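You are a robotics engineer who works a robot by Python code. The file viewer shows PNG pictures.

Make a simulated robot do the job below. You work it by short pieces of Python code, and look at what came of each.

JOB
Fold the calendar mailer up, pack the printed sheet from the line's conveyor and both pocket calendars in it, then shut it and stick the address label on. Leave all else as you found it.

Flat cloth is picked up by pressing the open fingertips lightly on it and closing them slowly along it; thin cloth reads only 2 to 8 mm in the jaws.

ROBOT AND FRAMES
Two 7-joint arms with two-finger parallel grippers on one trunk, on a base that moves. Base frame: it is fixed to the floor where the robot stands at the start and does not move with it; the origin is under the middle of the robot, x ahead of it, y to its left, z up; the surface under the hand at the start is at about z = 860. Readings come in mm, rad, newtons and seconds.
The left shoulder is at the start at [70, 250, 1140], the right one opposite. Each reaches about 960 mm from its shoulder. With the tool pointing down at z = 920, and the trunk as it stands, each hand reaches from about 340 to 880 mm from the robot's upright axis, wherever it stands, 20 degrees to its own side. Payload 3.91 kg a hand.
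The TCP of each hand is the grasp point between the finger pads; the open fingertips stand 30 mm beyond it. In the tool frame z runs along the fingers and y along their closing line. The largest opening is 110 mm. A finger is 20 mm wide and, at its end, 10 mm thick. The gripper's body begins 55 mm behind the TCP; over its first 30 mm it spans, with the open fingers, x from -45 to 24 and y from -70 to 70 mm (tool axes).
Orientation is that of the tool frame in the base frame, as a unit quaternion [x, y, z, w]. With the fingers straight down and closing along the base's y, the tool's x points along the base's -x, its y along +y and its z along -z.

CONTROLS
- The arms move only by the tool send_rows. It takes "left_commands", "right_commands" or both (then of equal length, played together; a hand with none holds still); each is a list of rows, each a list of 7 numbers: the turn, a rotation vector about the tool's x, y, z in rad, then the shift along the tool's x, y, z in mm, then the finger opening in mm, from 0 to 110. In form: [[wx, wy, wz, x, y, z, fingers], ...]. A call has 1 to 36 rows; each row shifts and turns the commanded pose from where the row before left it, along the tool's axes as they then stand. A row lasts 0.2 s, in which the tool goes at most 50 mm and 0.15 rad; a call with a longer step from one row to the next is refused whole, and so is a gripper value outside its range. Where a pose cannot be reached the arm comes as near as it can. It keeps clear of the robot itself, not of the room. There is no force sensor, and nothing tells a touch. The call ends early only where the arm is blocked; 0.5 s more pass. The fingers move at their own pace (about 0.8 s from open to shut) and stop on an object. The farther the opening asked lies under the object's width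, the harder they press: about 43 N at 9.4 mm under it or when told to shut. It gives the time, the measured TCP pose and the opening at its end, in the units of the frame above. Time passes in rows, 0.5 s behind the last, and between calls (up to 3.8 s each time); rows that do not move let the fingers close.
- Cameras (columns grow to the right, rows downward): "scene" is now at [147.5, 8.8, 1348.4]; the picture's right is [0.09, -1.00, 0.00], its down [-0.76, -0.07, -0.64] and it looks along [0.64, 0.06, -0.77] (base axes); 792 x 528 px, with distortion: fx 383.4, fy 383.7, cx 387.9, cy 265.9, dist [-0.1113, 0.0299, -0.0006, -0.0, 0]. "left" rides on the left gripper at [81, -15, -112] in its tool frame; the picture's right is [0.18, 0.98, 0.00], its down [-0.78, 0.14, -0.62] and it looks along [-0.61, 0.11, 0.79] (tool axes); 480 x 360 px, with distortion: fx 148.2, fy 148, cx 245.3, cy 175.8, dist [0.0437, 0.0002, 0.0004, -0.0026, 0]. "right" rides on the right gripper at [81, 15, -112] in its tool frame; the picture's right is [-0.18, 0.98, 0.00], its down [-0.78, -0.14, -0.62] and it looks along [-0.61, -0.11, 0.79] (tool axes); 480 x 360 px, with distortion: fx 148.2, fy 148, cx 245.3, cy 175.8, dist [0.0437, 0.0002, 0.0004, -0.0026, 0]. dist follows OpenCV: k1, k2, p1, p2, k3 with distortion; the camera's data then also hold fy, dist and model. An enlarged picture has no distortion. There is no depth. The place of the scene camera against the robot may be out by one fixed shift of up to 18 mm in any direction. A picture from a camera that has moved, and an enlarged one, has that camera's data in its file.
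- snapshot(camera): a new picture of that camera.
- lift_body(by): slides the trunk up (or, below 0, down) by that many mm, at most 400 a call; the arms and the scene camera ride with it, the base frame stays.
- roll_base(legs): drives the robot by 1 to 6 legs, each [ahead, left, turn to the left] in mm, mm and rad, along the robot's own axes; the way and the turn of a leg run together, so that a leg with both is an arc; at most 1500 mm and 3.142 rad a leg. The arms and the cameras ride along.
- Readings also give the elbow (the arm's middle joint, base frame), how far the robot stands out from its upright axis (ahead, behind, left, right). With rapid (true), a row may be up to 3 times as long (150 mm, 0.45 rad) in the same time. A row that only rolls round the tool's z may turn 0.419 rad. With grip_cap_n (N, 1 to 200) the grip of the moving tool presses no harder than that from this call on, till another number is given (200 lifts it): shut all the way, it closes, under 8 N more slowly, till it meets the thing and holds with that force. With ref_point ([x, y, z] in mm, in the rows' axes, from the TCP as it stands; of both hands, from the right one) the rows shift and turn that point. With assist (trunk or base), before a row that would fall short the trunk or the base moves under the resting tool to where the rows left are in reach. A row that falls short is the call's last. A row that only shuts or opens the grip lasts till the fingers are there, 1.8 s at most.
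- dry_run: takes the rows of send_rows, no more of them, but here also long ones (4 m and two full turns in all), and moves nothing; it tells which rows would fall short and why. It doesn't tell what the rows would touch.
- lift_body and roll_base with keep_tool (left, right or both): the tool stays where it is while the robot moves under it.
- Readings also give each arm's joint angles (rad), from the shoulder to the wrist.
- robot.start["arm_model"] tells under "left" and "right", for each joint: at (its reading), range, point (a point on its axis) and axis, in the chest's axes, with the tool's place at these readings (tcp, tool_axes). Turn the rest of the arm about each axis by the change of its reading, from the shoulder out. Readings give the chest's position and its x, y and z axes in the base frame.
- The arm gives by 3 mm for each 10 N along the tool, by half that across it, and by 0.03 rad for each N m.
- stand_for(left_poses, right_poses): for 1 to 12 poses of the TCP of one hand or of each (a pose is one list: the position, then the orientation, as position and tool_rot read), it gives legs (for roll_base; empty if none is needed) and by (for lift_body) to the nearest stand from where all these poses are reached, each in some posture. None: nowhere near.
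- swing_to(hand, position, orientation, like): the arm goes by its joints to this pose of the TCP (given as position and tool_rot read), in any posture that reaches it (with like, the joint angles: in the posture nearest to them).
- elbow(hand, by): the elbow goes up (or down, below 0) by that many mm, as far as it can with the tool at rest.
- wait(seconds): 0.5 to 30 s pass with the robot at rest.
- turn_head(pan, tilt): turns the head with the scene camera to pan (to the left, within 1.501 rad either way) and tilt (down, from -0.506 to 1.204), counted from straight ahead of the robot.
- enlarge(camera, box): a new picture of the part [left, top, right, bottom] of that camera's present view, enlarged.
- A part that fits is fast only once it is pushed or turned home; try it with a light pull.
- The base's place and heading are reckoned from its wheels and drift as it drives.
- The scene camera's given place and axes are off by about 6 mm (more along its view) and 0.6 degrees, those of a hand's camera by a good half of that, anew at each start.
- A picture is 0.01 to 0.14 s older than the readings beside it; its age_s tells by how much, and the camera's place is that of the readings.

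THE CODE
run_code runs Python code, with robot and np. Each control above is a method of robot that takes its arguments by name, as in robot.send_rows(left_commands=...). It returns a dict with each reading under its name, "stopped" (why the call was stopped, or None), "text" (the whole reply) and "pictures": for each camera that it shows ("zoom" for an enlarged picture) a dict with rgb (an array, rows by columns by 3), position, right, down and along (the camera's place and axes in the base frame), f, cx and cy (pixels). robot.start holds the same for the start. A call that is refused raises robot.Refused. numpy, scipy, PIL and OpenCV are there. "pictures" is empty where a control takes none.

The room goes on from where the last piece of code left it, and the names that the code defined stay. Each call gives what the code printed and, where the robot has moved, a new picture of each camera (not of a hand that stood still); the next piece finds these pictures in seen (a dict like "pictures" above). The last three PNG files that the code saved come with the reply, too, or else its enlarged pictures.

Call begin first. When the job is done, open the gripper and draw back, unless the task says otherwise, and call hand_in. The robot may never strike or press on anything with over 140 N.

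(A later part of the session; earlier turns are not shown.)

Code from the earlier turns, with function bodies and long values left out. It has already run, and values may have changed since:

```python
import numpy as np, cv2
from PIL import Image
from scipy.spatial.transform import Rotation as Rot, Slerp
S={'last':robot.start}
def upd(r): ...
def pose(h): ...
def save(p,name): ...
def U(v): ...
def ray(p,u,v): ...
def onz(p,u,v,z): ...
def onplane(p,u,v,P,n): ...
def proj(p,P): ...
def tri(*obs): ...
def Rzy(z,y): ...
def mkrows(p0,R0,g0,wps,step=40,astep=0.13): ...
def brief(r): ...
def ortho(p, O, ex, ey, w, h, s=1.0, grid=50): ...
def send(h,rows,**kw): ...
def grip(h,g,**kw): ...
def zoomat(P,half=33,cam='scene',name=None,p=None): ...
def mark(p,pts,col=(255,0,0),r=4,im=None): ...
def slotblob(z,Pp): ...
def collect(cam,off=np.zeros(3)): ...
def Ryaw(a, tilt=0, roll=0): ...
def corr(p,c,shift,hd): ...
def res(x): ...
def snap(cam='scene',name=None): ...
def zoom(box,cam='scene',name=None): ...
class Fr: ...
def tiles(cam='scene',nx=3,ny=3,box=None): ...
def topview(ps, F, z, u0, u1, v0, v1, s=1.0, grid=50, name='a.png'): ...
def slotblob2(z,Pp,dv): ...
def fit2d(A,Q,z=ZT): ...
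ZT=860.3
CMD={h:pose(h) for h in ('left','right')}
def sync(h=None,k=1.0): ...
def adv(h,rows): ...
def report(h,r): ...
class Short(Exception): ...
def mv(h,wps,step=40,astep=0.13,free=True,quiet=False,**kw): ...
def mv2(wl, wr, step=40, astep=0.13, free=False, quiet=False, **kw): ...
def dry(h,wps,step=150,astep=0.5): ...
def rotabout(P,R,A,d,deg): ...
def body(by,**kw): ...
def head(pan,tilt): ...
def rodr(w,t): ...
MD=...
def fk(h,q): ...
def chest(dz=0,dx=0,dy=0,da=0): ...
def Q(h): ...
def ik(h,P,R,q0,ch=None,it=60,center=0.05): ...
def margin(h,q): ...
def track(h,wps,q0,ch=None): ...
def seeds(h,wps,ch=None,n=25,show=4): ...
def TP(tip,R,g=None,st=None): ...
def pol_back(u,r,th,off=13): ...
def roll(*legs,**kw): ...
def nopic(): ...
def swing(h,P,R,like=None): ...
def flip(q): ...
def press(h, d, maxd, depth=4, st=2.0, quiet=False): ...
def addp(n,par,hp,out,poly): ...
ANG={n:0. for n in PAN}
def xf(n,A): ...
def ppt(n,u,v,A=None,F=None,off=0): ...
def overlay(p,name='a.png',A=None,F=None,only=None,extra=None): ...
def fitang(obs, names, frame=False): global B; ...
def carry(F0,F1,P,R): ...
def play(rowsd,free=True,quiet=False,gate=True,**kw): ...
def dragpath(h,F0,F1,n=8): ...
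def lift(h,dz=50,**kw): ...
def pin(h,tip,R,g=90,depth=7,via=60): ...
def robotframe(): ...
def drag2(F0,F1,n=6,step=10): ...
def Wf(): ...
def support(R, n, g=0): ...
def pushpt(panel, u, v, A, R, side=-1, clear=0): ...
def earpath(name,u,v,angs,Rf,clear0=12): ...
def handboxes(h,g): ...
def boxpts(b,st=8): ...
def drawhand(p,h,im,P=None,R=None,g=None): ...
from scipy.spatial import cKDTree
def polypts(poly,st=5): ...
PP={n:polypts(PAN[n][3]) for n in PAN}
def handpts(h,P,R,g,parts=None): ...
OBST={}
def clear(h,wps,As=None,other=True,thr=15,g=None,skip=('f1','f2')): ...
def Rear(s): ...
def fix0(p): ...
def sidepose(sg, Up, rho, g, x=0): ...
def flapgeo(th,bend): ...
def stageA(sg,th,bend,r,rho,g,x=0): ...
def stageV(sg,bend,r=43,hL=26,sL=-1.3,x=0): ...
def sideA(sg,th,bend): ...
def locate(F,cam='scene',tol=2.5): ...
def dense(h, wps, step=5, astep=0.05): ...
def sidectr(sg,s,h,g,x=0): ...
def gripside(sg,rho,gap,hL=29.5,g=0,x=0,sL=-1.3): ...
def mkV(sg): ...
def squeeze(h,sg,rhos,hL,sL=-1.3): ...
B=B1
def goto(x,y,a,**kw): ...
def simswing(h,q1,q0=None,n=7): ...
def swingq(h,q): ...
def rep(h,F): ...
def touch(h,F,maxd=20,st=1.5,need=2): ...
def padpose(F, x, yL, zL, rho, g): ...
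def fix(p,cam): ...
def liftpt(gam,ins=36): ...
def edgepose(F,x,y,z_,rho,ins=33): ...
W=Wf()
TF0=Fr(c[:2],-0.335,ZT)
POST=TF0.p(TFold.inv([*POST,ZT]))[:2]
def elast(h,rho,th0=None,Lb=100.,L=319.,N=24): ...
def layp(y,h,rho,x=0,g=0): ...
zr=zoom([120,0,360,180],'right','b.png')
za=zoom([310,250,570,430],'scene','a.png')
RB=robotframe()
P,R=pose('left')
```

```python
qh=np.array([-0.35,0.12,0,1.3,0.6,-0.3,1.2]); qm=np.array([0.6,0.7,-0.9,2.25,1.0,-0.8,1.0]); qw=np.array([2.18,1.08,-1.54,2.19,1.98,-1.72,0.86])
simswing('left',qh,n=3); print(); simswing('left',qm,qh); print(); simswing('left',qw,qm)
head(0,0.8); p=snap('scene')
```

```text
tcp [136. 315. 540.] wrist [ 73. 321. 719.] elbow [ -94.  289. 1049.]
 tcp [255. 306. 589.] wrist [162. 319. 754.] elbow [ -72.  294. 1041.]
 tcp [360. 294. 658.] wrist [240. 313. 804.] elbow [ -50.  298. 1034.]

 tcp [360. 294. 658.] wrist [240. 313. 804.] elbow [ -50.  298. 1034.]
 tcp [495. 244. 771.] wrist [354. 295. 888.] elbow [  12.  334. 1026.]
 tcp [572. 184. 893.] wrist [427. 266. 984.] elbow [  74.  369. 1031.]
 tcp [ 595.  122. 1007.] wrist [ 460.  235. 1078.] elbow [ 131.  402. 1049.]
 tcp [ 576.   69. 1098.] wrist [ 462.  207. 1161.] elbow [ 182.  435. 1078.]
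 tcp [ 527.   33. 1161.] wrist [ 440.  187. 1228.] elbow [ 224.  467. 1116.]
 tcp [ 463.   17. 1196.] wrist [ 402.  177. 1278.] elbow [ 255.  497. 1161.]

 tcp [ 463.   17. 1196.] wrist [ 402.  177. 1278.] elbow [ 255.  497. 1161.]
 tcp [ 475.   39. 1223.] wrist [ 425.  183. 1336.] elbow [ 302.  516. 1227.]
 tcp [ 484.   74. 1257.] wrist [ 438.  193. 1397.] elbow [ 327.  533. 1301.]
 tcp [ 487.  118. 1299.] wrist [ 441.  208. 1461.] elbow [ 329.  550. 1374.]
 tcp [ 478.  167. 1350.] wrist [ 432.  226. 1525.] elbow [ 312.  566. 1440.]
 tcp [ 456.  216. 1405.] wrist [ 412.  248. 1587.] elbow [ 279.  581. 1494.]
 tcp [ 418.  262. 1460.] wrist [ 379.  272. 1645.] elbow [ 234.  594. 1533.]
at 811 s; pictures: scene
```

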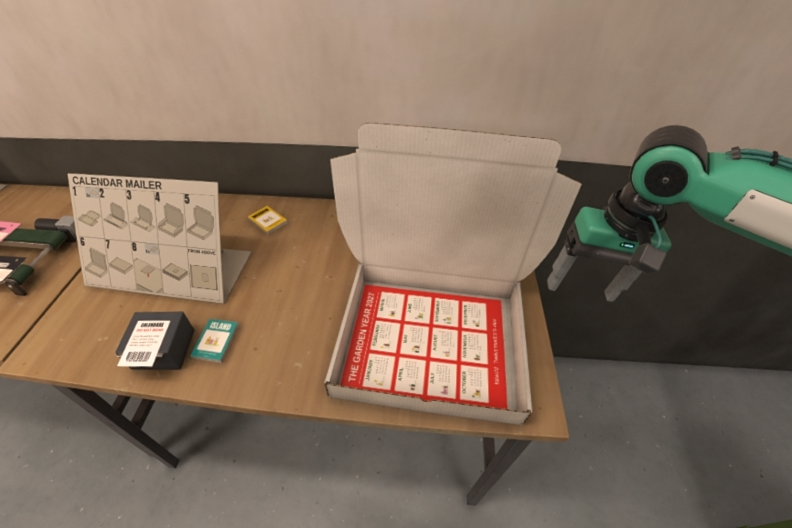

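```python
r=roll([-270,0,0])
assert not r['stopped']
swingq('left',qh); swingq('left',(qh+qm)/2); swingq('left',qm); swingq('left',(qm+qw)/2); swingq('left',qw)
```

```text
base [-316.4, -56.4, -0.253] None
left B [ 301.9  580.2 -205.4] err [ 1.2  0.1 -0.8] rot [ 0.004 -0.002  0.001] gap 80.4 q [-0.35  0.1   0.02  1.31  0.61 -0.31  1.16] t 815.0
left B [163.5 324.  144.5] err [-0.2 -0.5  0.3] rot [ 0.004 -0.004  0.003] gap 80.4 q [ 0.11  0.4  -0.44  1.79  0.78 -0.56  1.1 ] t 816.7
left B [ 41.4 439.  333.4] err [-0.2 -0.6 -0.6] rot [0.001 0.001 0.001] gap 80.4 q [ 0.79  0.79 -1.13  2.26  0.94 -0.66  1.17] t 818.8
left B [145.1 429.2 436.6] err [-0.1 -0.3 -0.4] rot [ 0.001  0.003 -0.004] gap 80.4 q [ 1.36  0.88 -1.18  2.23  1.48 -1.29  0.94] t 821.4
left B [278.9 516.9 595.5] err [ 0.2  0.1 -0.2] rot [ 0.001  0.    -0.003] gap 80.4 q [ 2.13  1.08 -1.47  2.2   1.97 -1.75  0.87] t 823.6
at 824 s; pictures: scene, right, left
```

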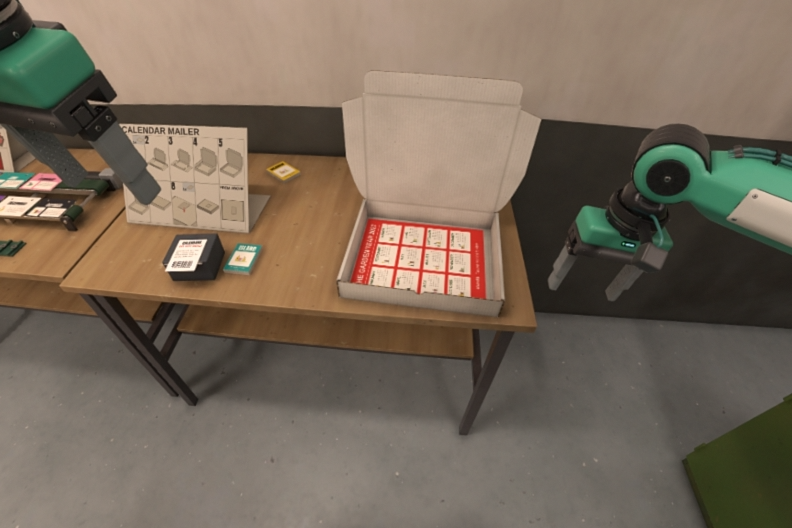

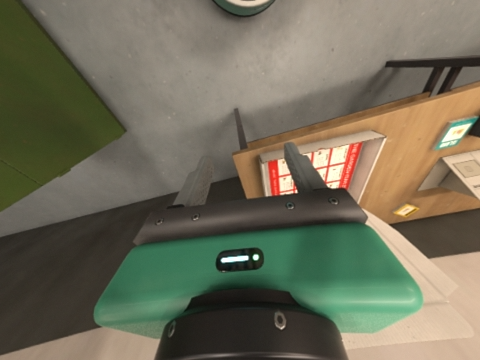

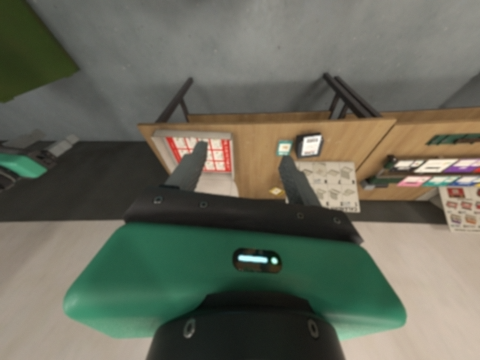

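```python
p=snap('scene'); za=zoomat(TF0.p([520,790,10]),70,'scene','a.png'); zb=zoomat(TF0.p([130,830,30]),150,'scene','b.png')
topview([p],TF0,15,-50,750,-50,1300,0.8,100,'c.png');
```

```text
at 824 s; pictures: a.png, b.png, c.png
```

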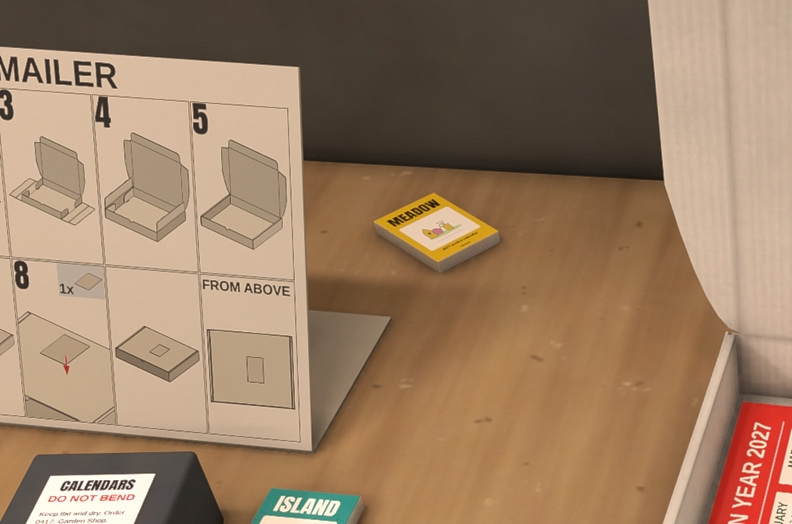

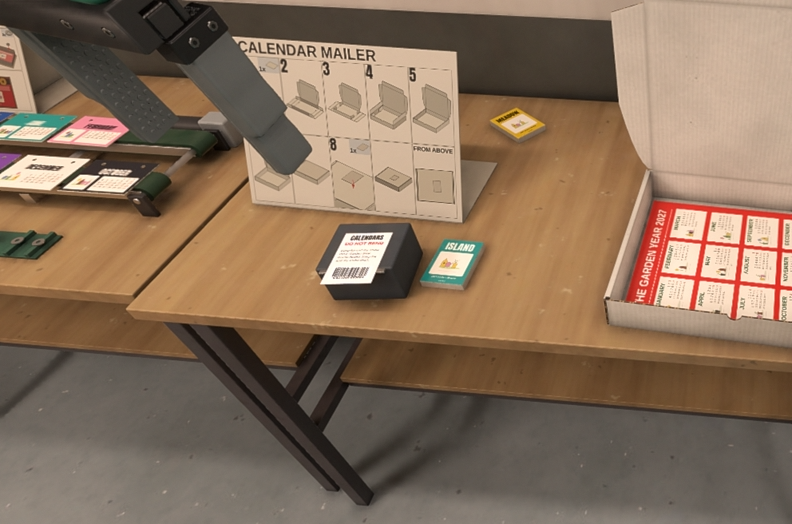

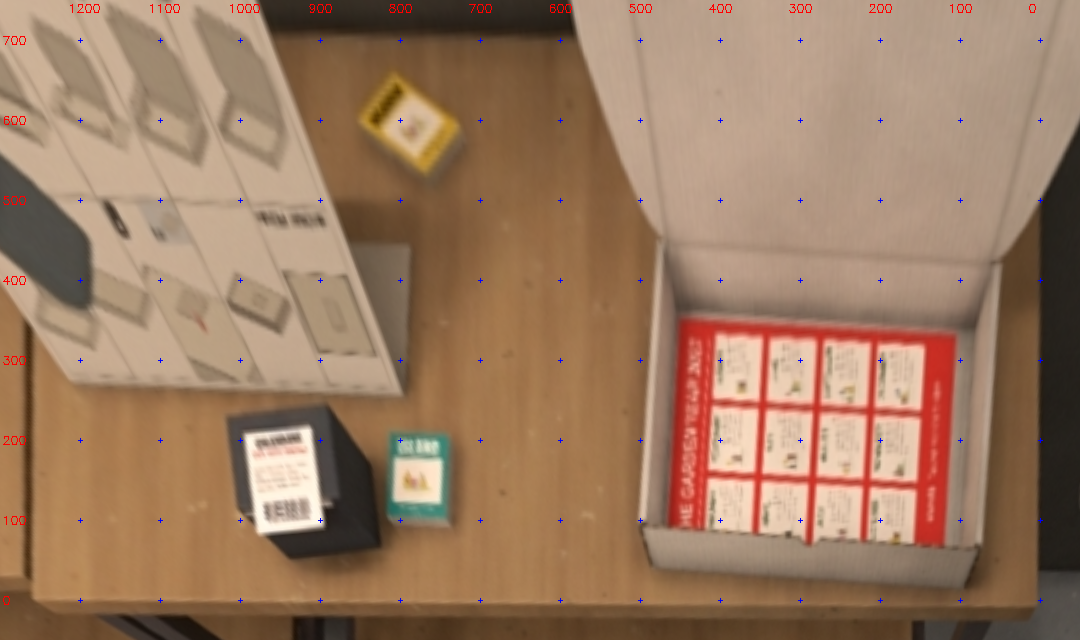

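```python
c4=np.array([TF0.inv(onz(za,*q,ZT+15)) for q in [(373,222),(436,193),(499,231),(440,261)]]); print(c4.round(0),c4.mean(0),np.linalg.norm(np.roll(c4,1,0)-c4,axis=1))
d=(c4[0]+c4[1]-c4[2]-c4[3]); ym=np.arctan2(d[1],d[0]); print(np.degrees(ym)); cm=c4.mean(0)
def vchest(x,y,zc,a=0):
    return TF0.p([x,y,zc-ZT]),Rot.from_euler('z',TF0.a+a).as_matrix()
def armclear(h,q,ch=None,A=None):
    c,C=ch or chest(); _,_,pts,_=fk(h,q); pts=c+pts@C.T; out={}
    segs={'upper':(np.linspace(pts[1],pts[3],12),70),'fore':(np.linspace(pts[3],pts[5],16),55)}
    ob=dict(OBST); ob['lid']=np.concatenate([B.p(PP[n]@xf(n,A or ANG)[0].T+xf(n,A or ANG)[1]) for n in ('lid','dustF','dustN','tuck')])
    for k,o in ob.items():
        T=cKDTree(o); out[k]=min(round(T.query(L)[0].min()-r) for L,r in segs.values())
    out['table']=round(min((L[:,2]-ZT).min()-r for L,r in segs.values()))
    return out
q0=np.array([1.7,0.6,-1.5,1.2,1.6,-1.2,0.8])
for x0 in (-320,-345):
  for zc in (1100,1200):
    ch=vchest(x0,430,zc)
    for tilt in (25,35,45):
        w=TP(TF0.p([cm[0]-10,cm[1]-12,8]),TF0.R@Ryaw(ym,np.radians(tilt)),100)
        q,e,pts=ik('left',w[0],w[1],q0,ch,it=120); print(x0,zc,tilt,round(e,1),q.round(2),armclear('left',q,ch))
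print(MD['left']['rg'])
```

```text
[[595. 851.  15.]
 [654. 803.  15.]
 [591. 722.  15.]
 [534. 765.  15.]] [593.496 785.271  15.   ] [104.623  75.859 103.07   71.702]
53.30488555281209
-320 1100 25 20.3 [ 1.57  0.19 -1.85  0.36  1.44 -1.27  1.17] {'board': 26, 'printer': 101, 'lid': 149, 'table': 149}
-320 1100 35 0.1 [ 1.54  0.16 -1.8   0.37  1.2  -1.23  1.26] {'board': 47, 'printer': 99, 'lid': 127, 'table': 133}
-320 1100 45 0.2 [ 1.54  0.23 -1.87  0.58  1.01 -1.23  1.49] {'board': 51, 'printer': 87, 'lid': 116, 'table': 108}
-320 1200 25 32.8 [ 1.44  0.19 -1.91  0.36  1.45 -1.15  1.22] {'board': 25, 'printer': 144, 'lid': 149, 'table': 149}
-320 1200 35 96.3 [ 1.36 -0.04 -1.87  0.06  1.33 -1.04  1.11] {'board': 105, 'printer': 171, 'lid': 71, 'table': 119}
-320 1200 45 0.1 [ 1.38  0.11 -1.86  0.33  0.98 -1.08  1.47] {'board': 70, 'printer': 140, 'lid': 103, 'table': 108}
-345 1100 25 40.8 [ 1.52  0.06 -1.84  0.07  1.48 -1.25  1.01] {'board': 45, 'printer': 120, 'lid': 131, 'table': 146}
-345 1100 35 27.0 [ 1.56  0.16 -1.94  0.36  1.33 -1.19  1.27] {'board': 49, 'printer': 103, 'lid': 125, 'table': 128}
-345 1100 45 24.6 [ 1.47 -0.02 -1.85  0.06  1.12 -1.09  1.21] {'board': 100, 'printer': 133, 'lid': 81, 'table': 105}
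-345 1200 25 60.7 [ 1.44  0.2  -1.9   0.36  1.46 -1.14  1.22] {'board': 27, 'printer': 138, 'lid': 148, 'table': 145}
-345 1200 35 42.9 [ 1.43  0.16 -2.02  0.36  1.35 -1.07  1.36] {'board': 49, 'printer': 140, 'lid': 126, 'table': 128}
-345 1200 45 23.5 [ 1.35 -0.01 -2.08  0.06  1.28 -0.99  1.33] {'board': 86, 'printer': 152, 'lid': 92, 'table': 106}
[[-1.152  2.967]
 [-0.401  2.566]
 [-2.566  2.566]
 [ 0.035  2.513]
 [-2.862  2.862]
 [-2.007  2.007]
 [-3.002  3.002]]
at 824 s; pictures: none, as the robot has not moved
```

```python
ch=vchest(-345,450,1130,-0.35)
for tilt in (15,25,35):
    w=TP(TF0.p([cm[0]-8,cm[1]-10,8]),TF0.R@Ryaw(ym,np.radians(tilt)),100)
    q,e,pts=ik('left',w[0],w[1],q0,ch,it=120); print(tilt,round(e,1),q.round(2),armclear('left',q,ch))
body(-280,keep_tool='right')
rep('left',TF0); rep('right',TF0)
t=TF0.p([-345,450,0]); print(robotframe().inv(t))
r=goto(t[0],t[1],TF0.a-0.35)
head(0.35,0.75)
rep('left',TF0); rep('right',TF0)
```

```text
15 0.2 [ 1.54  0.69 -1.73  0.53  1.47 -1.35  1.15] {'board': -13, 'printer': 108, 'lid': 188, 'table': 165}
25 0.1 [ 1.55  0.75 -1.78  0.75  1.3  -1.3   1.36] {'board': -6, 'printer': 108, 'lid': 175, 'table': 152}
35 0.1 [ 1.56  0.78 -1.84  0.89  1.11 -1.28  1.53] {'board': 6, 'printer': 108, 'lid': 153, 'table': 133}
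chest [-313.0, -60.1, 1133.7] None
left tip [-296.5  588.6  286.6] err [0. 0. 0.] gap 80.4 q [ 2.12  1.08 -1.48  2.2   1.97 -1.74  0.87]
right tip [-169.9   58.7  330.7] err [0. 0. 0.] gap 80.5 q [ 1.87  0.91 -1.21  1.78  1.96 -2.01  1.16]
[368.503 122.221   0.   ]
base [64.6, -113.2, -0.671] None
left tip [164.5 475.1 286.7] err [1.7 0.2 0.3] gap 80.4 q [ 2.12  1.08 -1.48  2.2   1.97 -1.74  0.87]
right tip [ 65.2 -61.2 329.8] err [ 1.  -1.3 -1. ] gap 80.5 q [ 1.87  0.91 -1.21  1.78  1.96 -2.01  1.17]
at 832 s; pictures: scene, right, left
```

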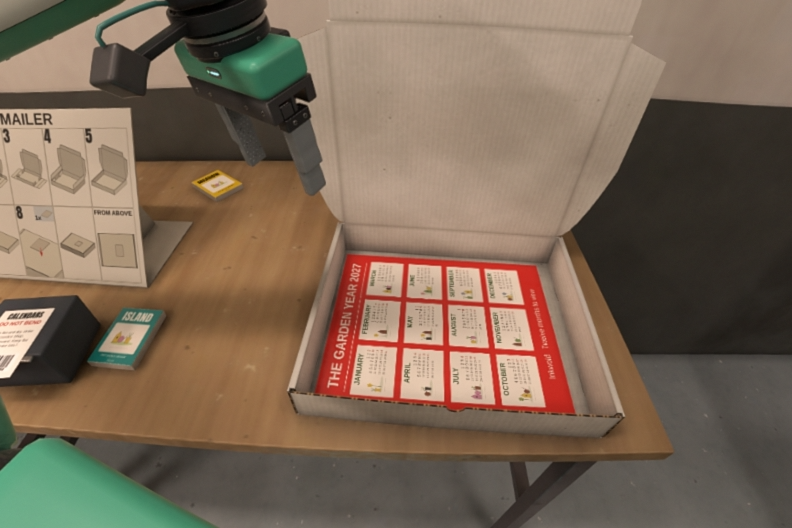

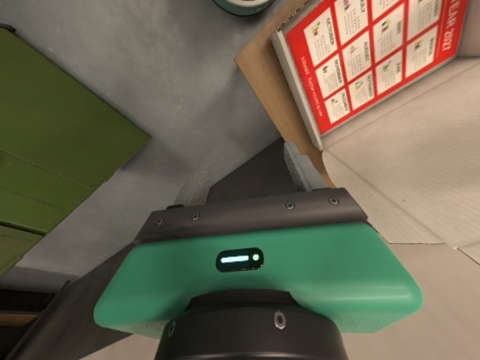

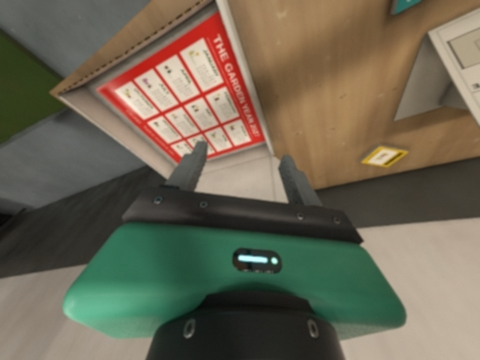

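```python
p=snap('scene')
def multi(Ps,half=22,cam='scene',name='a.png',p=None,cols=2):
    p=p or snap(cam); zs=[zoomat(P,half,cam,None,p) for P in Ps]; ims=[]
    for zz,P in zip(zs,Ps):
        im=mark(zz,np.array([P]),r=8); ims.append(cv2.resize(im,(im.shape[1]//2,im.shape[0]//2),interpolation=cv2.INTER_AREA) if cam=='scene' else im)
    while len(ims)%cols: ims.append(np.zeros_like(ims[0]))
    Image.fromarray(np.vstack([np.hstack(ims[i:i+cols]) for i in range(0,len(ims),cols)])).save(name)
    h,w=ims[0].shape[:2]; k=2 if cam=='scene' else 1
    return lambda x,y:(zs[int(y//h)*cols+int(x//w)],(x%w+0.5)*k-0.5,(y%h+0.5)*k-0.5)
KP=[('back',196,-228.5),('back',-196,-228.5),('front',196,227),('front',-196,227)]
m=multi([ppt(*k) for k in KP],30,p=p)
za=zoomat(TF0.p(cm),30,'scene','b.png',p); zb=zoomat(TF0.p([155,800,15]),60,'scene','c.png',p)
```

```text
at 832 s; pictures: a.png, b.png, c.png
```

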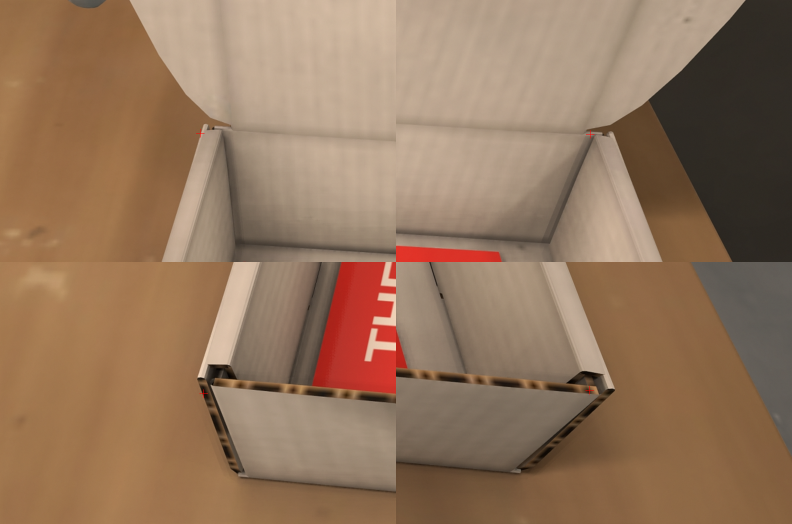

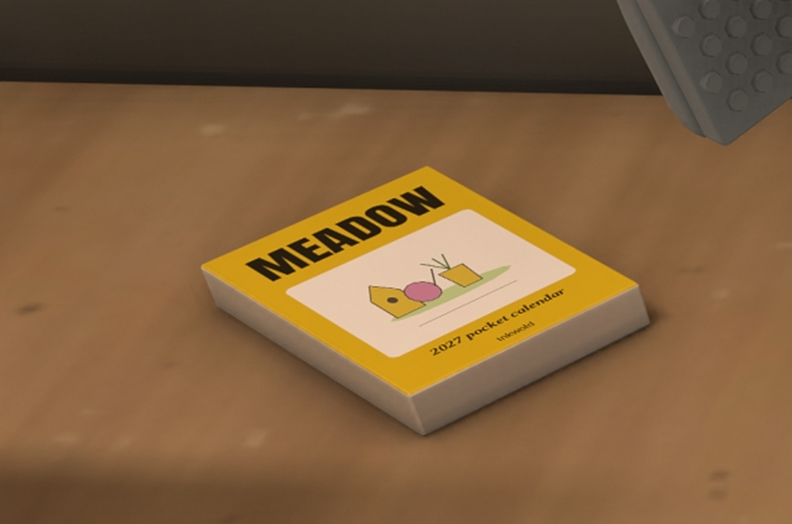

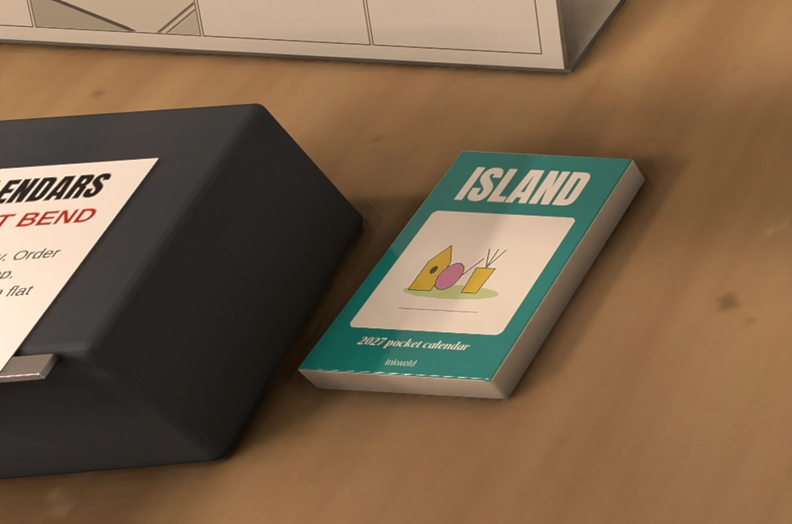

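```python
def refit(obs,names=[],room=True):
    global W,TF0,POST
    Bo=B; To=TF0; fitang(obs,names,frame=True); W=Wf()
    if room:
        TF0=Fr(B.p(Bo.inv(To.c))[:2],To.a+B.a-Bo.a,ZT)
        for k in OBST: OBST[k]=TF0.p(To.inv(OBST[k]))
        POST=TF0.p(To.inv([*POST,ZT]))[:2]
refit([m(210,128)+KP[0],m(605,133)+KP[1],m(213,382)+KP[2],m(598,390)+KP[3],m(240,475)+('front',198,165),m(520,471)+('front',-198,165)],['front'])
def quad(pz,qs,h):
    c4=np.array([TF0.inv(onz(pz,*q,ZT+h)) for q in qs]); d=(c4[0]+c4[1]-c4[2]-c4[3]); y=np.arctan2(d[1],d[0])
    print(c4[:,:2].round(0).tolist(),c4.mean(0).round(1),np.linalg.norm(np.roll(c4,1,0)-c4,axis=1).round(1),np.degrees(y).round(1)); return c4.mean(0),y
for h in (12,14,16):
    cm,ym=quad(za,[(201,266),(428,166),(638,285),(410,396)],h); print(TF0.inv(onz(za,424,435,ZT)).round(0))
    ci,yi=quad(zb,[(463,151),(632,158),(488,380),(298,370)],h); print(TF0.inv(onz(zb,506,399,ZT)).round(0))
print('printer foot',TF0.inv(onz(zb,363,222,ZT)).round(0),TF0.inv(onz(zb,230,456,ZT)).round(0), 'board',TF0.inv(onz(zb,570,70,ZT)).round(0))
Image.fromarray(mark(p,np.vstack([OBST['board'][::5],OBST['printer'][::5]]),r=1)).save('a.png')
```

```text
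frame moved [-3.8 -1.6] -0.0086
{'front': 89.4} res [ 1.5  0.4 -1.2  0.8  0.5  0.2 -0.3  0.   0.8  0.4 -1.   0.1]
[[594.0, 856.0], [653.0, 812.0], [589.0, 728.0], [530.0, 772.0]] [591.8 792.   12. ] [105.6  73.9 105.6  73.5] 52.6
[530. 772.   0.]
[[204.0, 816.0], [203.0, 742.0], [97.0, 746.0], [98.0, 818.0]] [150.4 780.6  12. ] [105.5  73.2 106.   72.5] -1.7
[ 96. 745.   0.]
[[591.0, 854.0], [650.0, 810.0], [586.0, 726.0], [527.0, 770.0]] [588.6 790.2  14. ] [105.1  73.6 105.1  73.2] 52.6
[530. 772.   0.]
[[202.0, 814.0], [201.0, 741.0], [95.0, 744.0], [97.0, 817.0]] [149.  778.9  14. ] [105.   72.9 105.5  72.2] -1.7
[ 96. 745.   0.]
[[588.0, 852.0], [646.0, 808.0], [583.0, 725.0], [524.0, 769.0]] [585.3 788.4  16. ] [104.7  73.3 104.7  72.8] 52.6
[530. 772.   0.]
[[201.0, 812.0], [199.0, 739.0], [94.0, 743.0], [96.0, 815.0]] [147.6 777.1  16. ] [104.6  72.6 105.1  71.9] -1.7
[ 96. 745.   0.]
printer foot [175. 847.   0.] [ 70. 832.   0.] board [263. 805.   0.]
at 832 s; pictures: a.png
```

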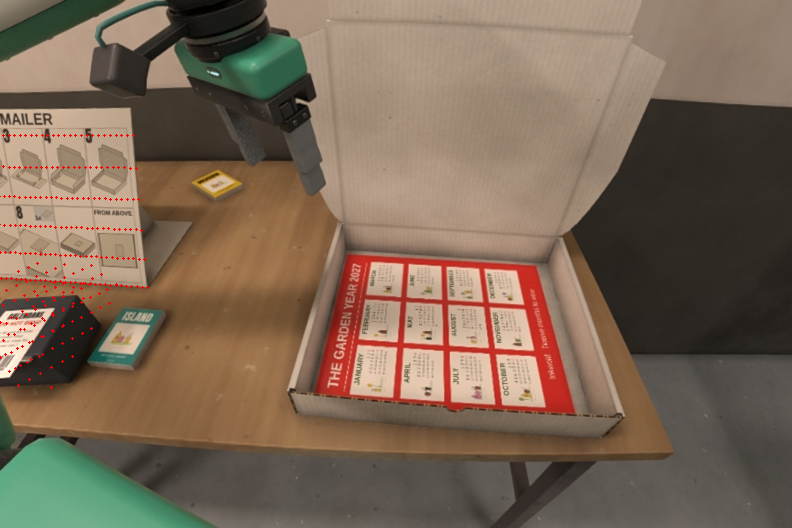

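```python
cm,ym=quad(za,[(201,266),(428,166),(638,285),(410,396)],12); ci,yi=quad(zb,[(463,151),(632,158),(488,380),(298,370)],12)
print(TF0.inv(OBST['board']).max(0),TF0.inv(OBST['board']).min(0),TF0.inv(OBST['printer']).max(0))
f=onz(zb,363,222,ZT); o,d=ray(zb,259,104); s=np.dot((f-o)[:2],d[:2])/np.dot(d[:2],d[:2]); print('printer top',TF0.inv(o+s*d))
Rm=TF0.R@Ryaw(ym,np.radians(35)); dm=np.array([np.cos(ym),np.sin(ym),0])
gm=np.array([cm[0],cm[1],0])+2*dm
wps=[TP(TF0.p([230,560,230]),TF0.R@Ryaw(0.3,0.4),100),TP(TF0.p([420,630,150]),TF0.R@Ryaw(0.6,0.6),100),TP(TF0.p(gm-50*dm+[0,0,90]),Rm,100),TP(TF0.p(gm+[0,0,45]),Rm,100),TP(TF0.p(gm+[0,0,7.5]),Rm,100)]
dry('left',wps)
clear('left',dense('left',wps,30,0.2),thr=60,skip=())
for q,e,mg,pts,j in track('left',wps,Q('left')): print(q.round(2),round(e,1),armclear('left',q))
mv('left',wps[:2],step=30)
print(armclear('left',Q('left')))
```

```text
[[594.0, 856.0], [653.0, 812.0], [589.0, 728.0], [530.0, 772.0]] [591.8 792.   12. ] [105.6  73.9 105.6  73.5] 52.6
[[204.0, 816.0], [203.0, 742.0], [97.0, 746.0], [98.0, 818.0]] [150.4 780.6  12. ] [105.5  73.2 106.   72.5] -1.7
[ 416.965 1229.549  268.183] [263.36  791.006  -0.2  ] [230. 970.  85.]
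printer top [174.794 847.18   73.388]
left 8 rows: every row is in reach
left clear: {'dustF': (9, 'house', 12), 'lid': (59, 'house', 12), 'table': (2, 'f1', 24)}
[ 2.12  1.21 -1.69  2.25  1.57 -1.79  1.62] 0.0 {'board': 271, 'printer': 183, 'lid': 171, 'table': 205}
[ 1.92  1.13 -1.86  1.83  1.12 -1.58  1.61] 0.0 {'board': 159, 'printer': 166, 'lid': 13, 'table': 205}
[ 1.75  0.95 -1.9   1.14  1.13 -1.37  1.5 ] 0.0 {'board': 38, 'printer': 157, 'lid': 128, 'table': 205}
[ 1.65  0.9  -1.9   0.92  1.16 -1.23  1.4 ] 0.0 {'board': 9, 'printer': 137, 'lid': 163, 'table': 170}
[ 1.59  0.89 -1.91  0.9   1.16 -1.17  1.43] 0.0 {'board': 9, 'printer': 122, 'lid': 162, 'table': 133}
left B [ 354.1 -189.4  174.2] err [ 0.  -1.5 -0.6] rot [ 0.003  0.    -0.002] gap 100.5 q [ 1.9   1.14 -1.82  1.84  1.11 -1.6   1.6 ] t 836.4
{'board': 159, 'printer': 161, 'lid': 16, 'table': 204}
at 836 s; pictures: scene, left
```

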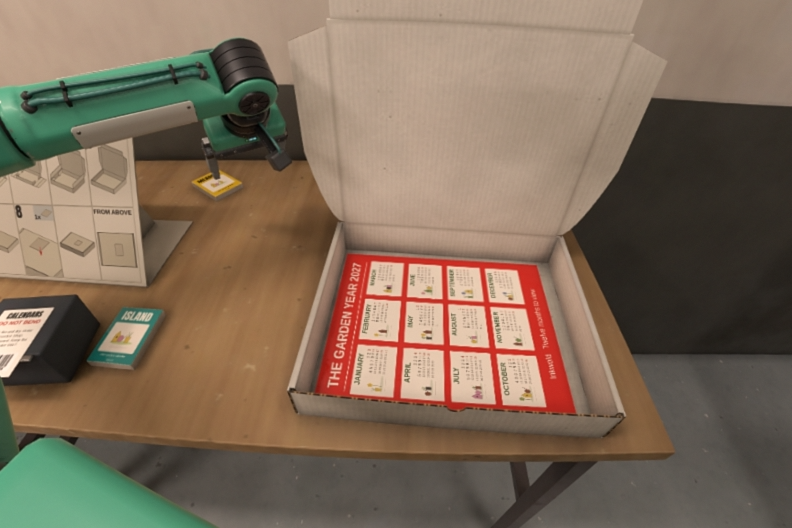

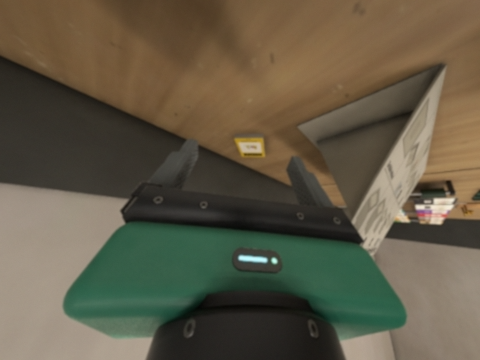

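```python
def elb(h,by):
    r=upd(robot.elbow(hand=h,by=by)); print(h,'elbow',r[h+'_elbow'],Q(h).round(2),r['stopped']); return r
mv('left',[TP(TF0.p(gm-85*dm+[0,0,100]),Rm,100)],step=25)
print(armclear('left',Q('left')))
elb('left',110); print(armclear('left',Q('left')))
for q,e,mg,pts,j in track('left',wps[2:],Q('left')): print(q.round(2),round(e,1),armclear('left',q))
```

```text
left B [ 452.8 -306.2  123.1] err [-1.   0.6 -1.5] rot [ 0.002 -0.001 -0.002] gap 100.5 q [ 1.76  0.99 -1.85  1.28  1.09 -1.47  1.58] t 838.4
{'board': 60, 'printer': 153, 'lid': 95, 'table': 202}
left elbow [644.1, 108.4, 1267.6] [ 2.13  0.81 -2.56  1.28  1.46 -1.17  1.67] None
{'board': 83, 'printer': 228, 'lid': 91, 'table': 204}
[ 1.97  0.88 -2.34  1.14  1.36 -1.21  1.56] 0.3 {'board': 48, 'printer': 200, 'lid': 125, 'table': 204}
[ 1.8   0.86 -2.23  0.93  1.36 -1.12  1.44] 0.0 {'board': 14, 'printer': 170, 'lid': 160, 'table': 170}
[ 1.72  0.85 -2.21  0.9   1.34 -1.08  1.46] 0.0 {'board': 14, 'printer': 148, 'lid': 159, 'table': 133}
at 840 s; pictures: scene, left
```

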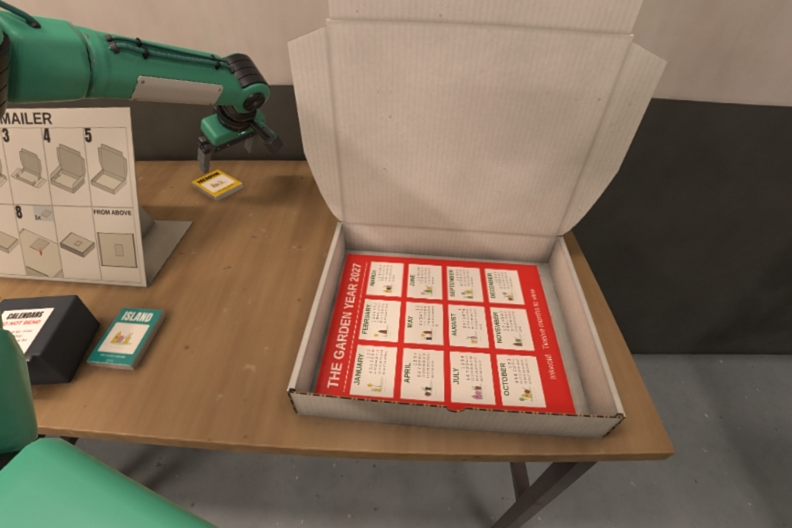

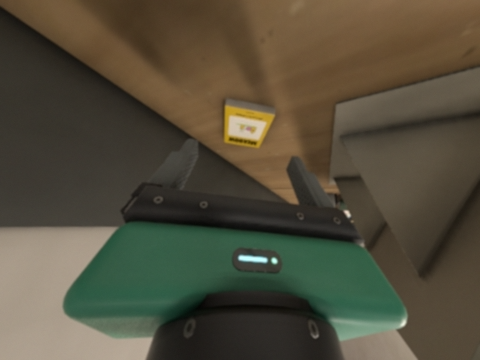

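```python
zl=zoomat(TF0.p(cm),45,'left'); 
cs=[TF0.p(cm+a*52.7*dm+b*36.6*np.array([-dm[1],dm[0],0])) for a in (-1,1) for b in (-1,1)]
Image.fromarray(mark(zl,np.array(cs),r=6)).save('a.png')
for tl,back in ((35,0),(35,10),(40,0),(40,8),(45,5)):
    R_=TF0.R@Ryaw(ym,np.radians(tl)); g_=np.array([cm[0],cm[1],0])-back*dm
    ww=[TP(TF0.p(g_+[0,0,45]),R_,100),TP(TF0.p(g_+[0,0,8.5]),R_,100)]
    print(tl,back,[armclear('left',q)['board'] for q,*_ in track('left',ww,Q('left'))])
```

```text
35 0 [17, 15]
35 10 [22, 19]
40 0 [24, 22]
40 8 [28, 26]
45 5 [34, 31]
at 840 s; pictures: a.png
```

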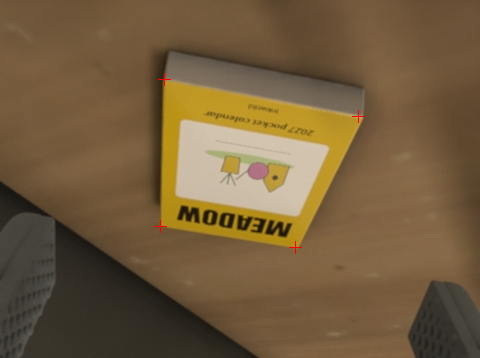

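```python
Rm=TF0.R@Ryaw(ym,np.radians(40)); gm=np.array([cm[0],cm[1],0])+0*dm
mv('left',[TP(TF0.p(gm-25*dm+[0,0,55]),Rm,100),TP(TF0.p(gm+[0,0,28]),Rm,100)],step=15); print(armclear('left',Q('left')))
mv('left',[TP(TF0.p(gm+[0,0,9]),Rm,100)],step=6); print(armclear('left',Q('left'))); rep('left',TF0)
zl=zoom([120,40,380,235],'left','a.png'); za=zoomat(TF0.p(cm+[-50,0,50]),70,'scene','b.png')
```

```text
left B [ 521.3 -353.9   52.4] err [ 0.3 -2.2  1.4] rot [-0.001  0.001  0.003] gap 100.5 q [ 1.74  0.89 -2.16  1.    1.18 -1.14  1.57] t 842.2
{'board': 18, 'printer': 153, 'lid': 151, 'table': 147}
left B [ 521.6 -353.6   32.5] err [ 0.6 -1.8  0.5] rot [-0.001  0.001  0.003] gap 100.5 q [ 1.7   0.88 -2.15  1.    1.16 -1.11  1.58] t 843.9
{'board': 18, 'printer': 142, 'lid': 150, 'table': 127}
left tip [593.7 792.5   9.5] err [0.9 0.2 0.3] gap 100.5 q [ 1.7   0.88 -2.15  1.    1.16 -1.11  1.58]
at 844 s; pictures: scene, left, a.png, b.png
```

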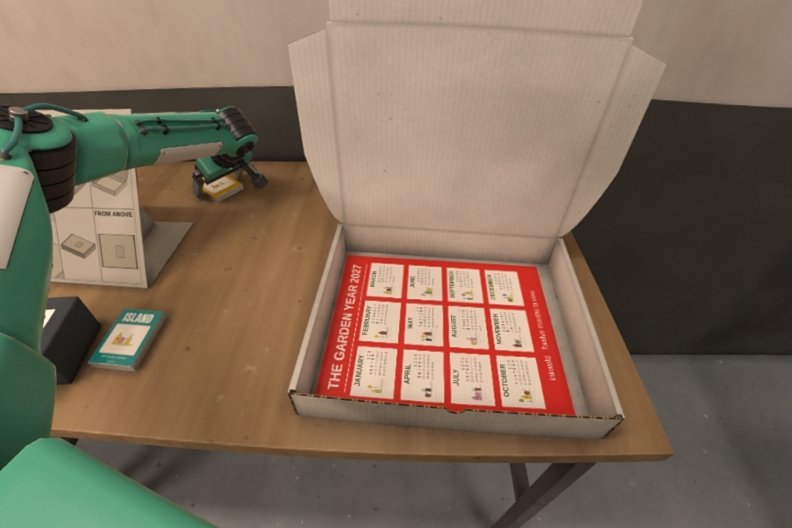

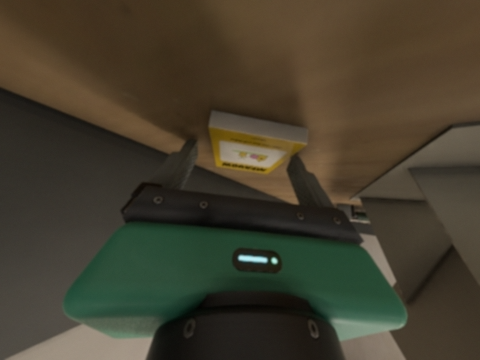

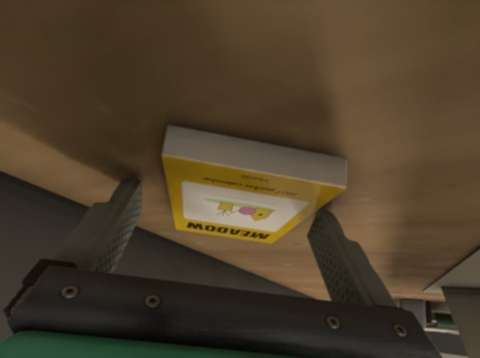

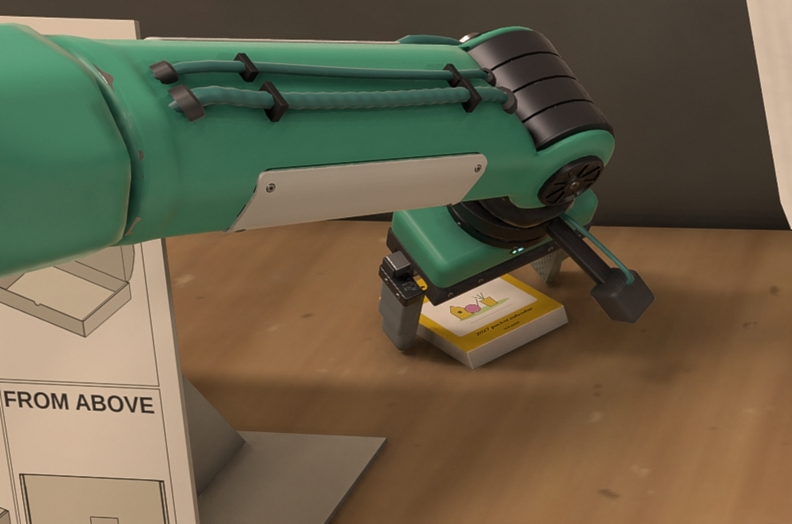

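```python
mv('left',[TP(TF0.p(gm+[0,0,6.5]),Rm,100)],step=3,free=False,quiet=True); rep('left',TF0)
P,R=CMD['left']; mv('left',[(P,R,0)],free=False,grip_cap_n=30); mv('left',[(P,R,0)],free=False,quiet=True); rep('left',TF0)
mv('left',[(P+[0,0,15],R,0),TP(TF0.p(gm-40*dm+[0,0,60]),Rm,0)],step=8,free=False); rep('left',TF0)
zl=zoom([120,40,380,235],'left','a.png'); za=zoomat(TF0.p(cm+[-50,0,70]),70,'scene','b.png')
```

```text
left tip [591.3 793.    6.9] err [-0.5  0.9  0.4] gap 100.5 q [ 1.7   0.89 -2.15  1.    1.16 -1.11  1.59]
left B [ 522.  -351.4   30.1] err [1.  0.4 0.6] rot [ 0.001  0.003 -0.002] gap 73.3 q [ 1.7   0.89 -2.15  1.    1.16 -1.11  1.58] t 845.8
left tip [591.5 792.9   7.1] err [-0.3  1.   0.6] gap 73.3 q [ 1.7   0.89 -2.15  1.    1.16 -1.11  1.58]
left B [ 488.1 -328.7   82.9] err [ 0.3  0.8 -0.1] rot [ 0.003  0.001 -0.003] gap 73.3 q [ 1.81  0.94 -2.13  1.18  1.12 -1.26  1.63] t 848.4
left tip [566.8 760.5  59.9] err [-0.7  0.3 -0.1] gap 73.3 q [ 1.81  0.94 -2.13  1.18  1.12 -1.26  1.63]
at 848 s; pictures: scene, left, a.png, b.png
```

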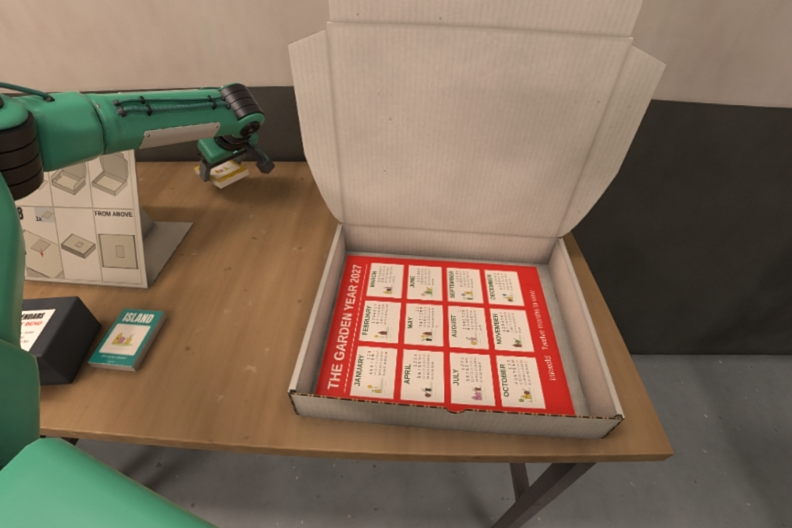

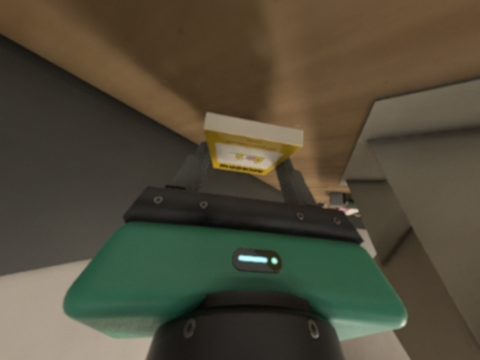

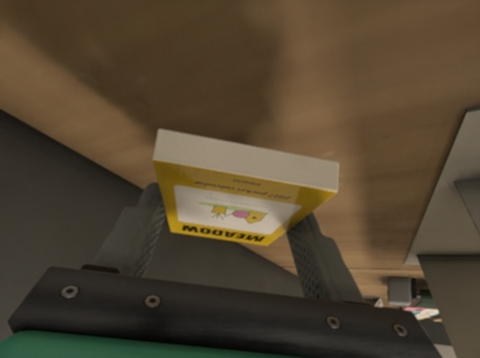

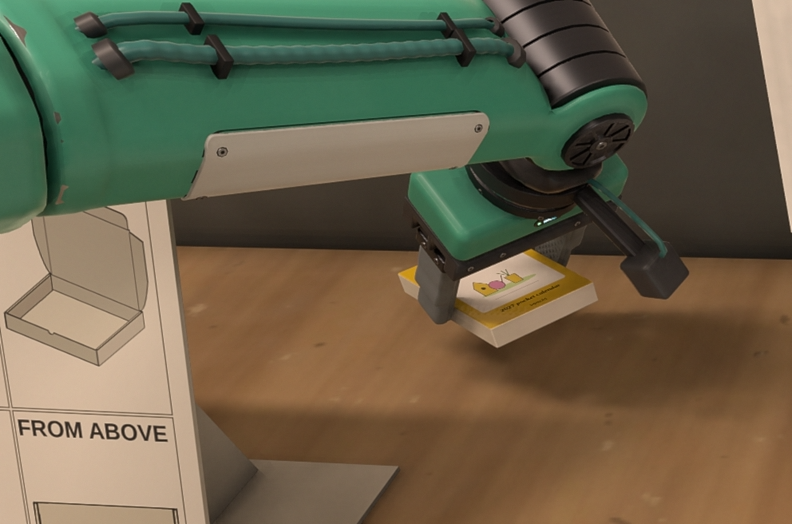

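```python
t40=np.radians(40)
wps=[TP(TF0.p([480,710,110]),TF0.R@Ryaw(0.55,t40),0),TP(TF0.p([380,660,140]),TF0.R@Ryaw(0.2,t40),0),TP(TF0.p([250,600,150]),W.R@Ryaw(0,t40),0),TP(W.p([30,200,140]),W.R@Ryaw(0,t40),0),TP(W.p([55,-70,110]),W.R@Ryaw(0,t40),0),TP(W.p([60,-70,13]),W.R@Ryaw(0,t40),0)]
dd=dense('left',wps,30,0.2); dd=[(a,b,73) for a,b,c in dd]
clear('left',dd,thr=70,skip=())
ac=[armclear('left',q) for q,*_ in track('left',dd,Q('left'))]; print({k:min(a[k] for a in ac) for k in ac[0]})
dry('left',wps)
```

```text
left clear: {'table': (7, 'f1', 31), 'board': (55, 'body', 4), 'dustF': (69, 'wrist', 3), 'outF': (63, 'f1', 19), 'topF': (62, 'f1', 19), 'inF': (62, 'f1', 19), 'floor': (6, 'f1', 31), 'front': (30, 'cam', 31), 'topN': (53, 'body', 31), 'inN': (53, 'body', 31), 'outN': (59, 'body', 31)}
{'board': 48, 'printer': 143, 'lid': 72, 'table': 126}
left 7 rows: every row is in reach
at 848 s; pictures: scene
```

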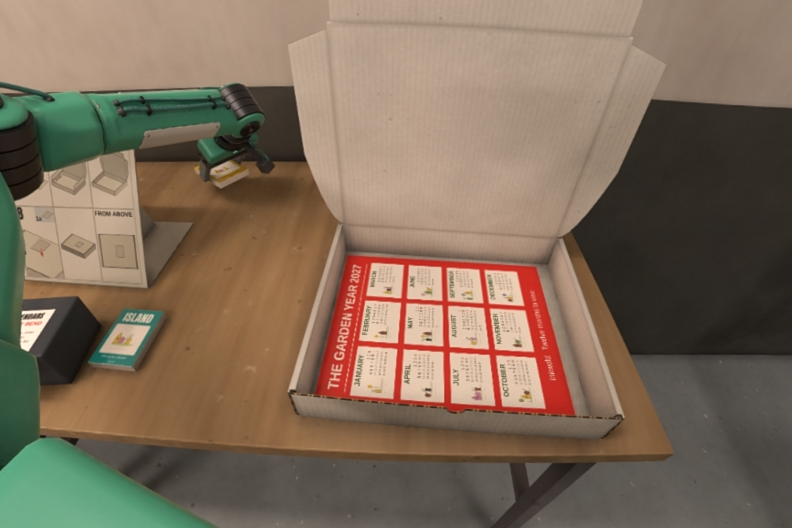

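```python
mv('left',wps[:-1],step=25,astep=0.08); mv('left',[TP(W.p([60,-70,30]),W.R@Ryaw(0,t40),0)],step=12); rep('left',W)
zl=zoom([120,40,380,235],'left','a.png')
```

```text
left B [-69.8 -35.9 132.4] err [ 0.2 -0.2 -0.6] rot [-0.003 -0.    -0.005] gap 73.3 q [ 1.91  0.28 -1.92  1.96  1.12 -1.48  2.  ] t 856.0
left B [-69.6 -41.5  51.4] err [ 0.4 -0.7 -1.6] rot [-0.002 -0.001  0.004] gap 73.3 q [ 1.8   0.25 -2.02  1.93  0.98 -1.43  2.08] t 857.9
left tip [ 60.8 -69.5  28.5] err [ 0.4  0.2 -0.8] gap 73.3 q [ 1.8   0.25 -2.02  1.93  0.98 -1.43  2.08]
at 858 s; pictures: scene, left, a.png
```

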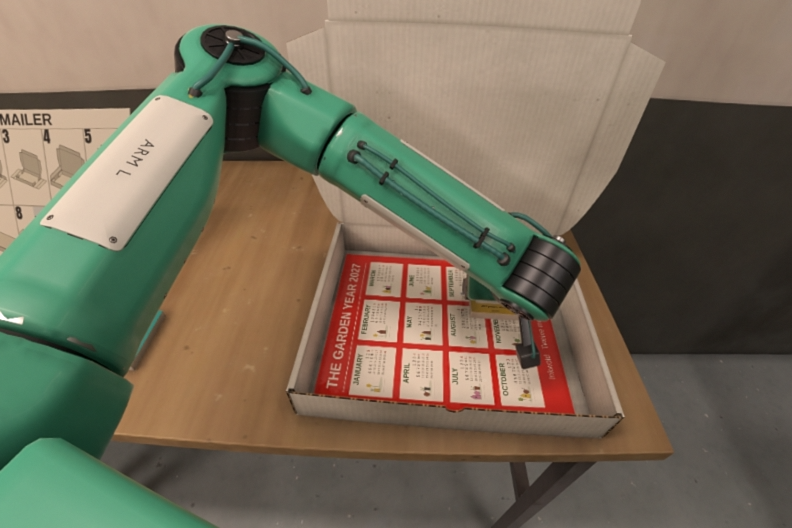

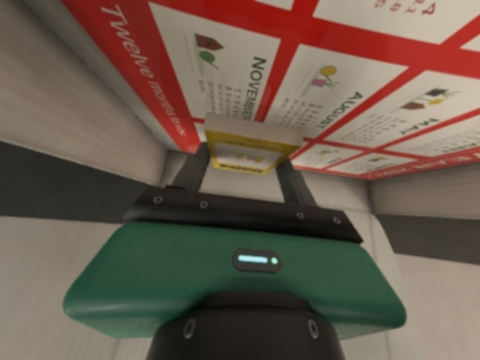

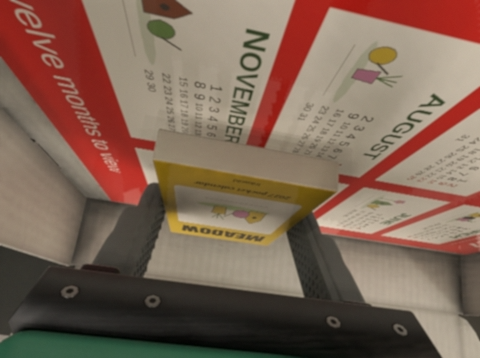

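```python
Rp=W.R@Ryaw(0,t40)
mv('left',[TP(W.p([60,-70,14.5]),Rp,0)],step=4,free=False); rep('left',W)
P,R=CMD['left']; mv('left',[(P,R,90)],free=False,quiet=True)
mv('left',[(P+[0,0,30],R,90),TP(W.p([40,-50,140]),Rp,90)],step=20)
Ri=TF0.R@Ryaw(yi,0.0); gi=np.array([ci[0],ci[1]-1,0])
wps=[TP(W.p([0,200,150]),W.R@Ryaw(0,0.3),90),TP(TF0.p(gi+[0,-40,130]),Ri,86),TP(TF0.p(gi+[0,0,100]),Ri,86),TP(TF0.p(gi+[0,0,3]),Ri,86)]
dd=dense('left',wps,30,0.2); clear('left',dd,thr=70,skip=())
tk=track('left',dd,Q('left')); ac=[armclear('left',q) for q,*_ in tk]; print({k:min(a[k] for a in ac) for k in ac[0]},tk[-1][0].round(2))
dry('left',wps)
```

```text
left B [-69.  -39.6  36.7] err [ 1.   1.1 -0.8] rot [-0.001 -0.004  0.003] gap 73.3 q [ 1.77  0.24 -2.03  1.92  0.96 -1.42  2.1 ] t 858.9
left tip [ 58.9 -68.9  13.7] err [-1.1  1.  -0.8] gap 73.3 q [ 1.77  0.24 -2.03  1.92  0.96 -1.42  2.1 ]
left B [-50.5 -19.9 162.5] err [-0.4  0.8 -0.5] rot [ 0.001 -0.004  0.001] gap 90.1 q [ 1.97  0.32 -1.88  2.03  1.18 -1.52  2.  ] t 861.4
left clear: {'printer': (2, 'f1u', 21), 'table': (3, 'f1', 23)}
{'board': 149, 'printer': 87, 'lid': 131, 'table': 165} [ 1.8   1.9  -1.9   2.2   1.44 -1.52  0.61]
left 6 rows: every row is in reach
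at 861 s; pictures: scene, left
```

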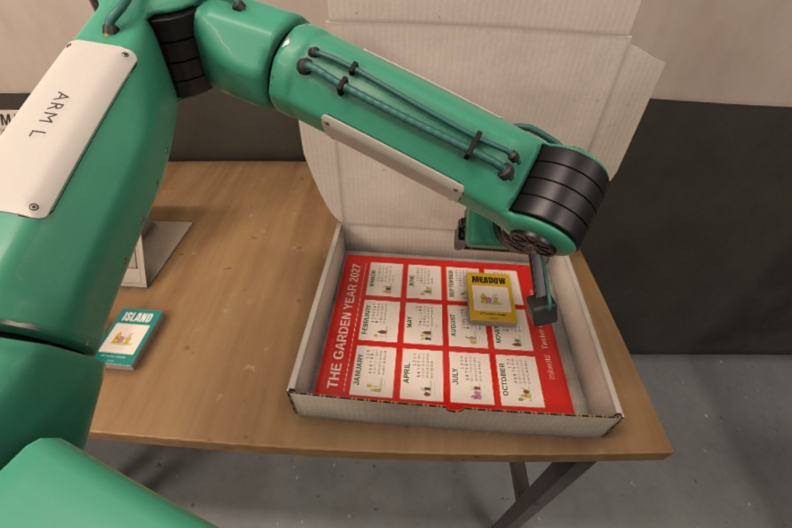

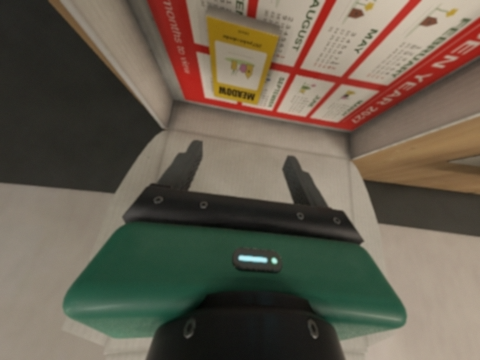

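```python
mv('left',wps[:3],step=30); rep('left',TF0)
l=snap('left'); zl=zoom([130,0,430,225],'left')
di=np.array([np.cos(yi),np.sin(yi),0]); cs=[TF0.p(ci+a*52.7*di+b*36.6*np.array([-di[1],di[0],0])) for a in (-1,1) for b in (-1,1)]+[TF0.p(x) for x in ([175,847,0],[70,832,0],[175,847,73],[70,832,73])]
Image.fromarray(cv2.resize(mark(zl,np.array(cs),r=4),None,fx=2,fy=2)).save('a.png')
```

```text
left B [497.1  77.  131.7] err [ 0.1 -0.3  1.7] rot [ 0.002  0.    -0.003] gap 86.2 q [ 2.02  1.89 -1.76  2.21  1.6  -1.83  0.62] t 866.5
left tip [150.6 779.7 101.7] err [0.2 0.1 0.9] gap 86.2 q [ 2.02  1.89 -1.76  2.21  1.6  -1.83  0.62]
at 867 s; pictures: scene, left, a.png
```

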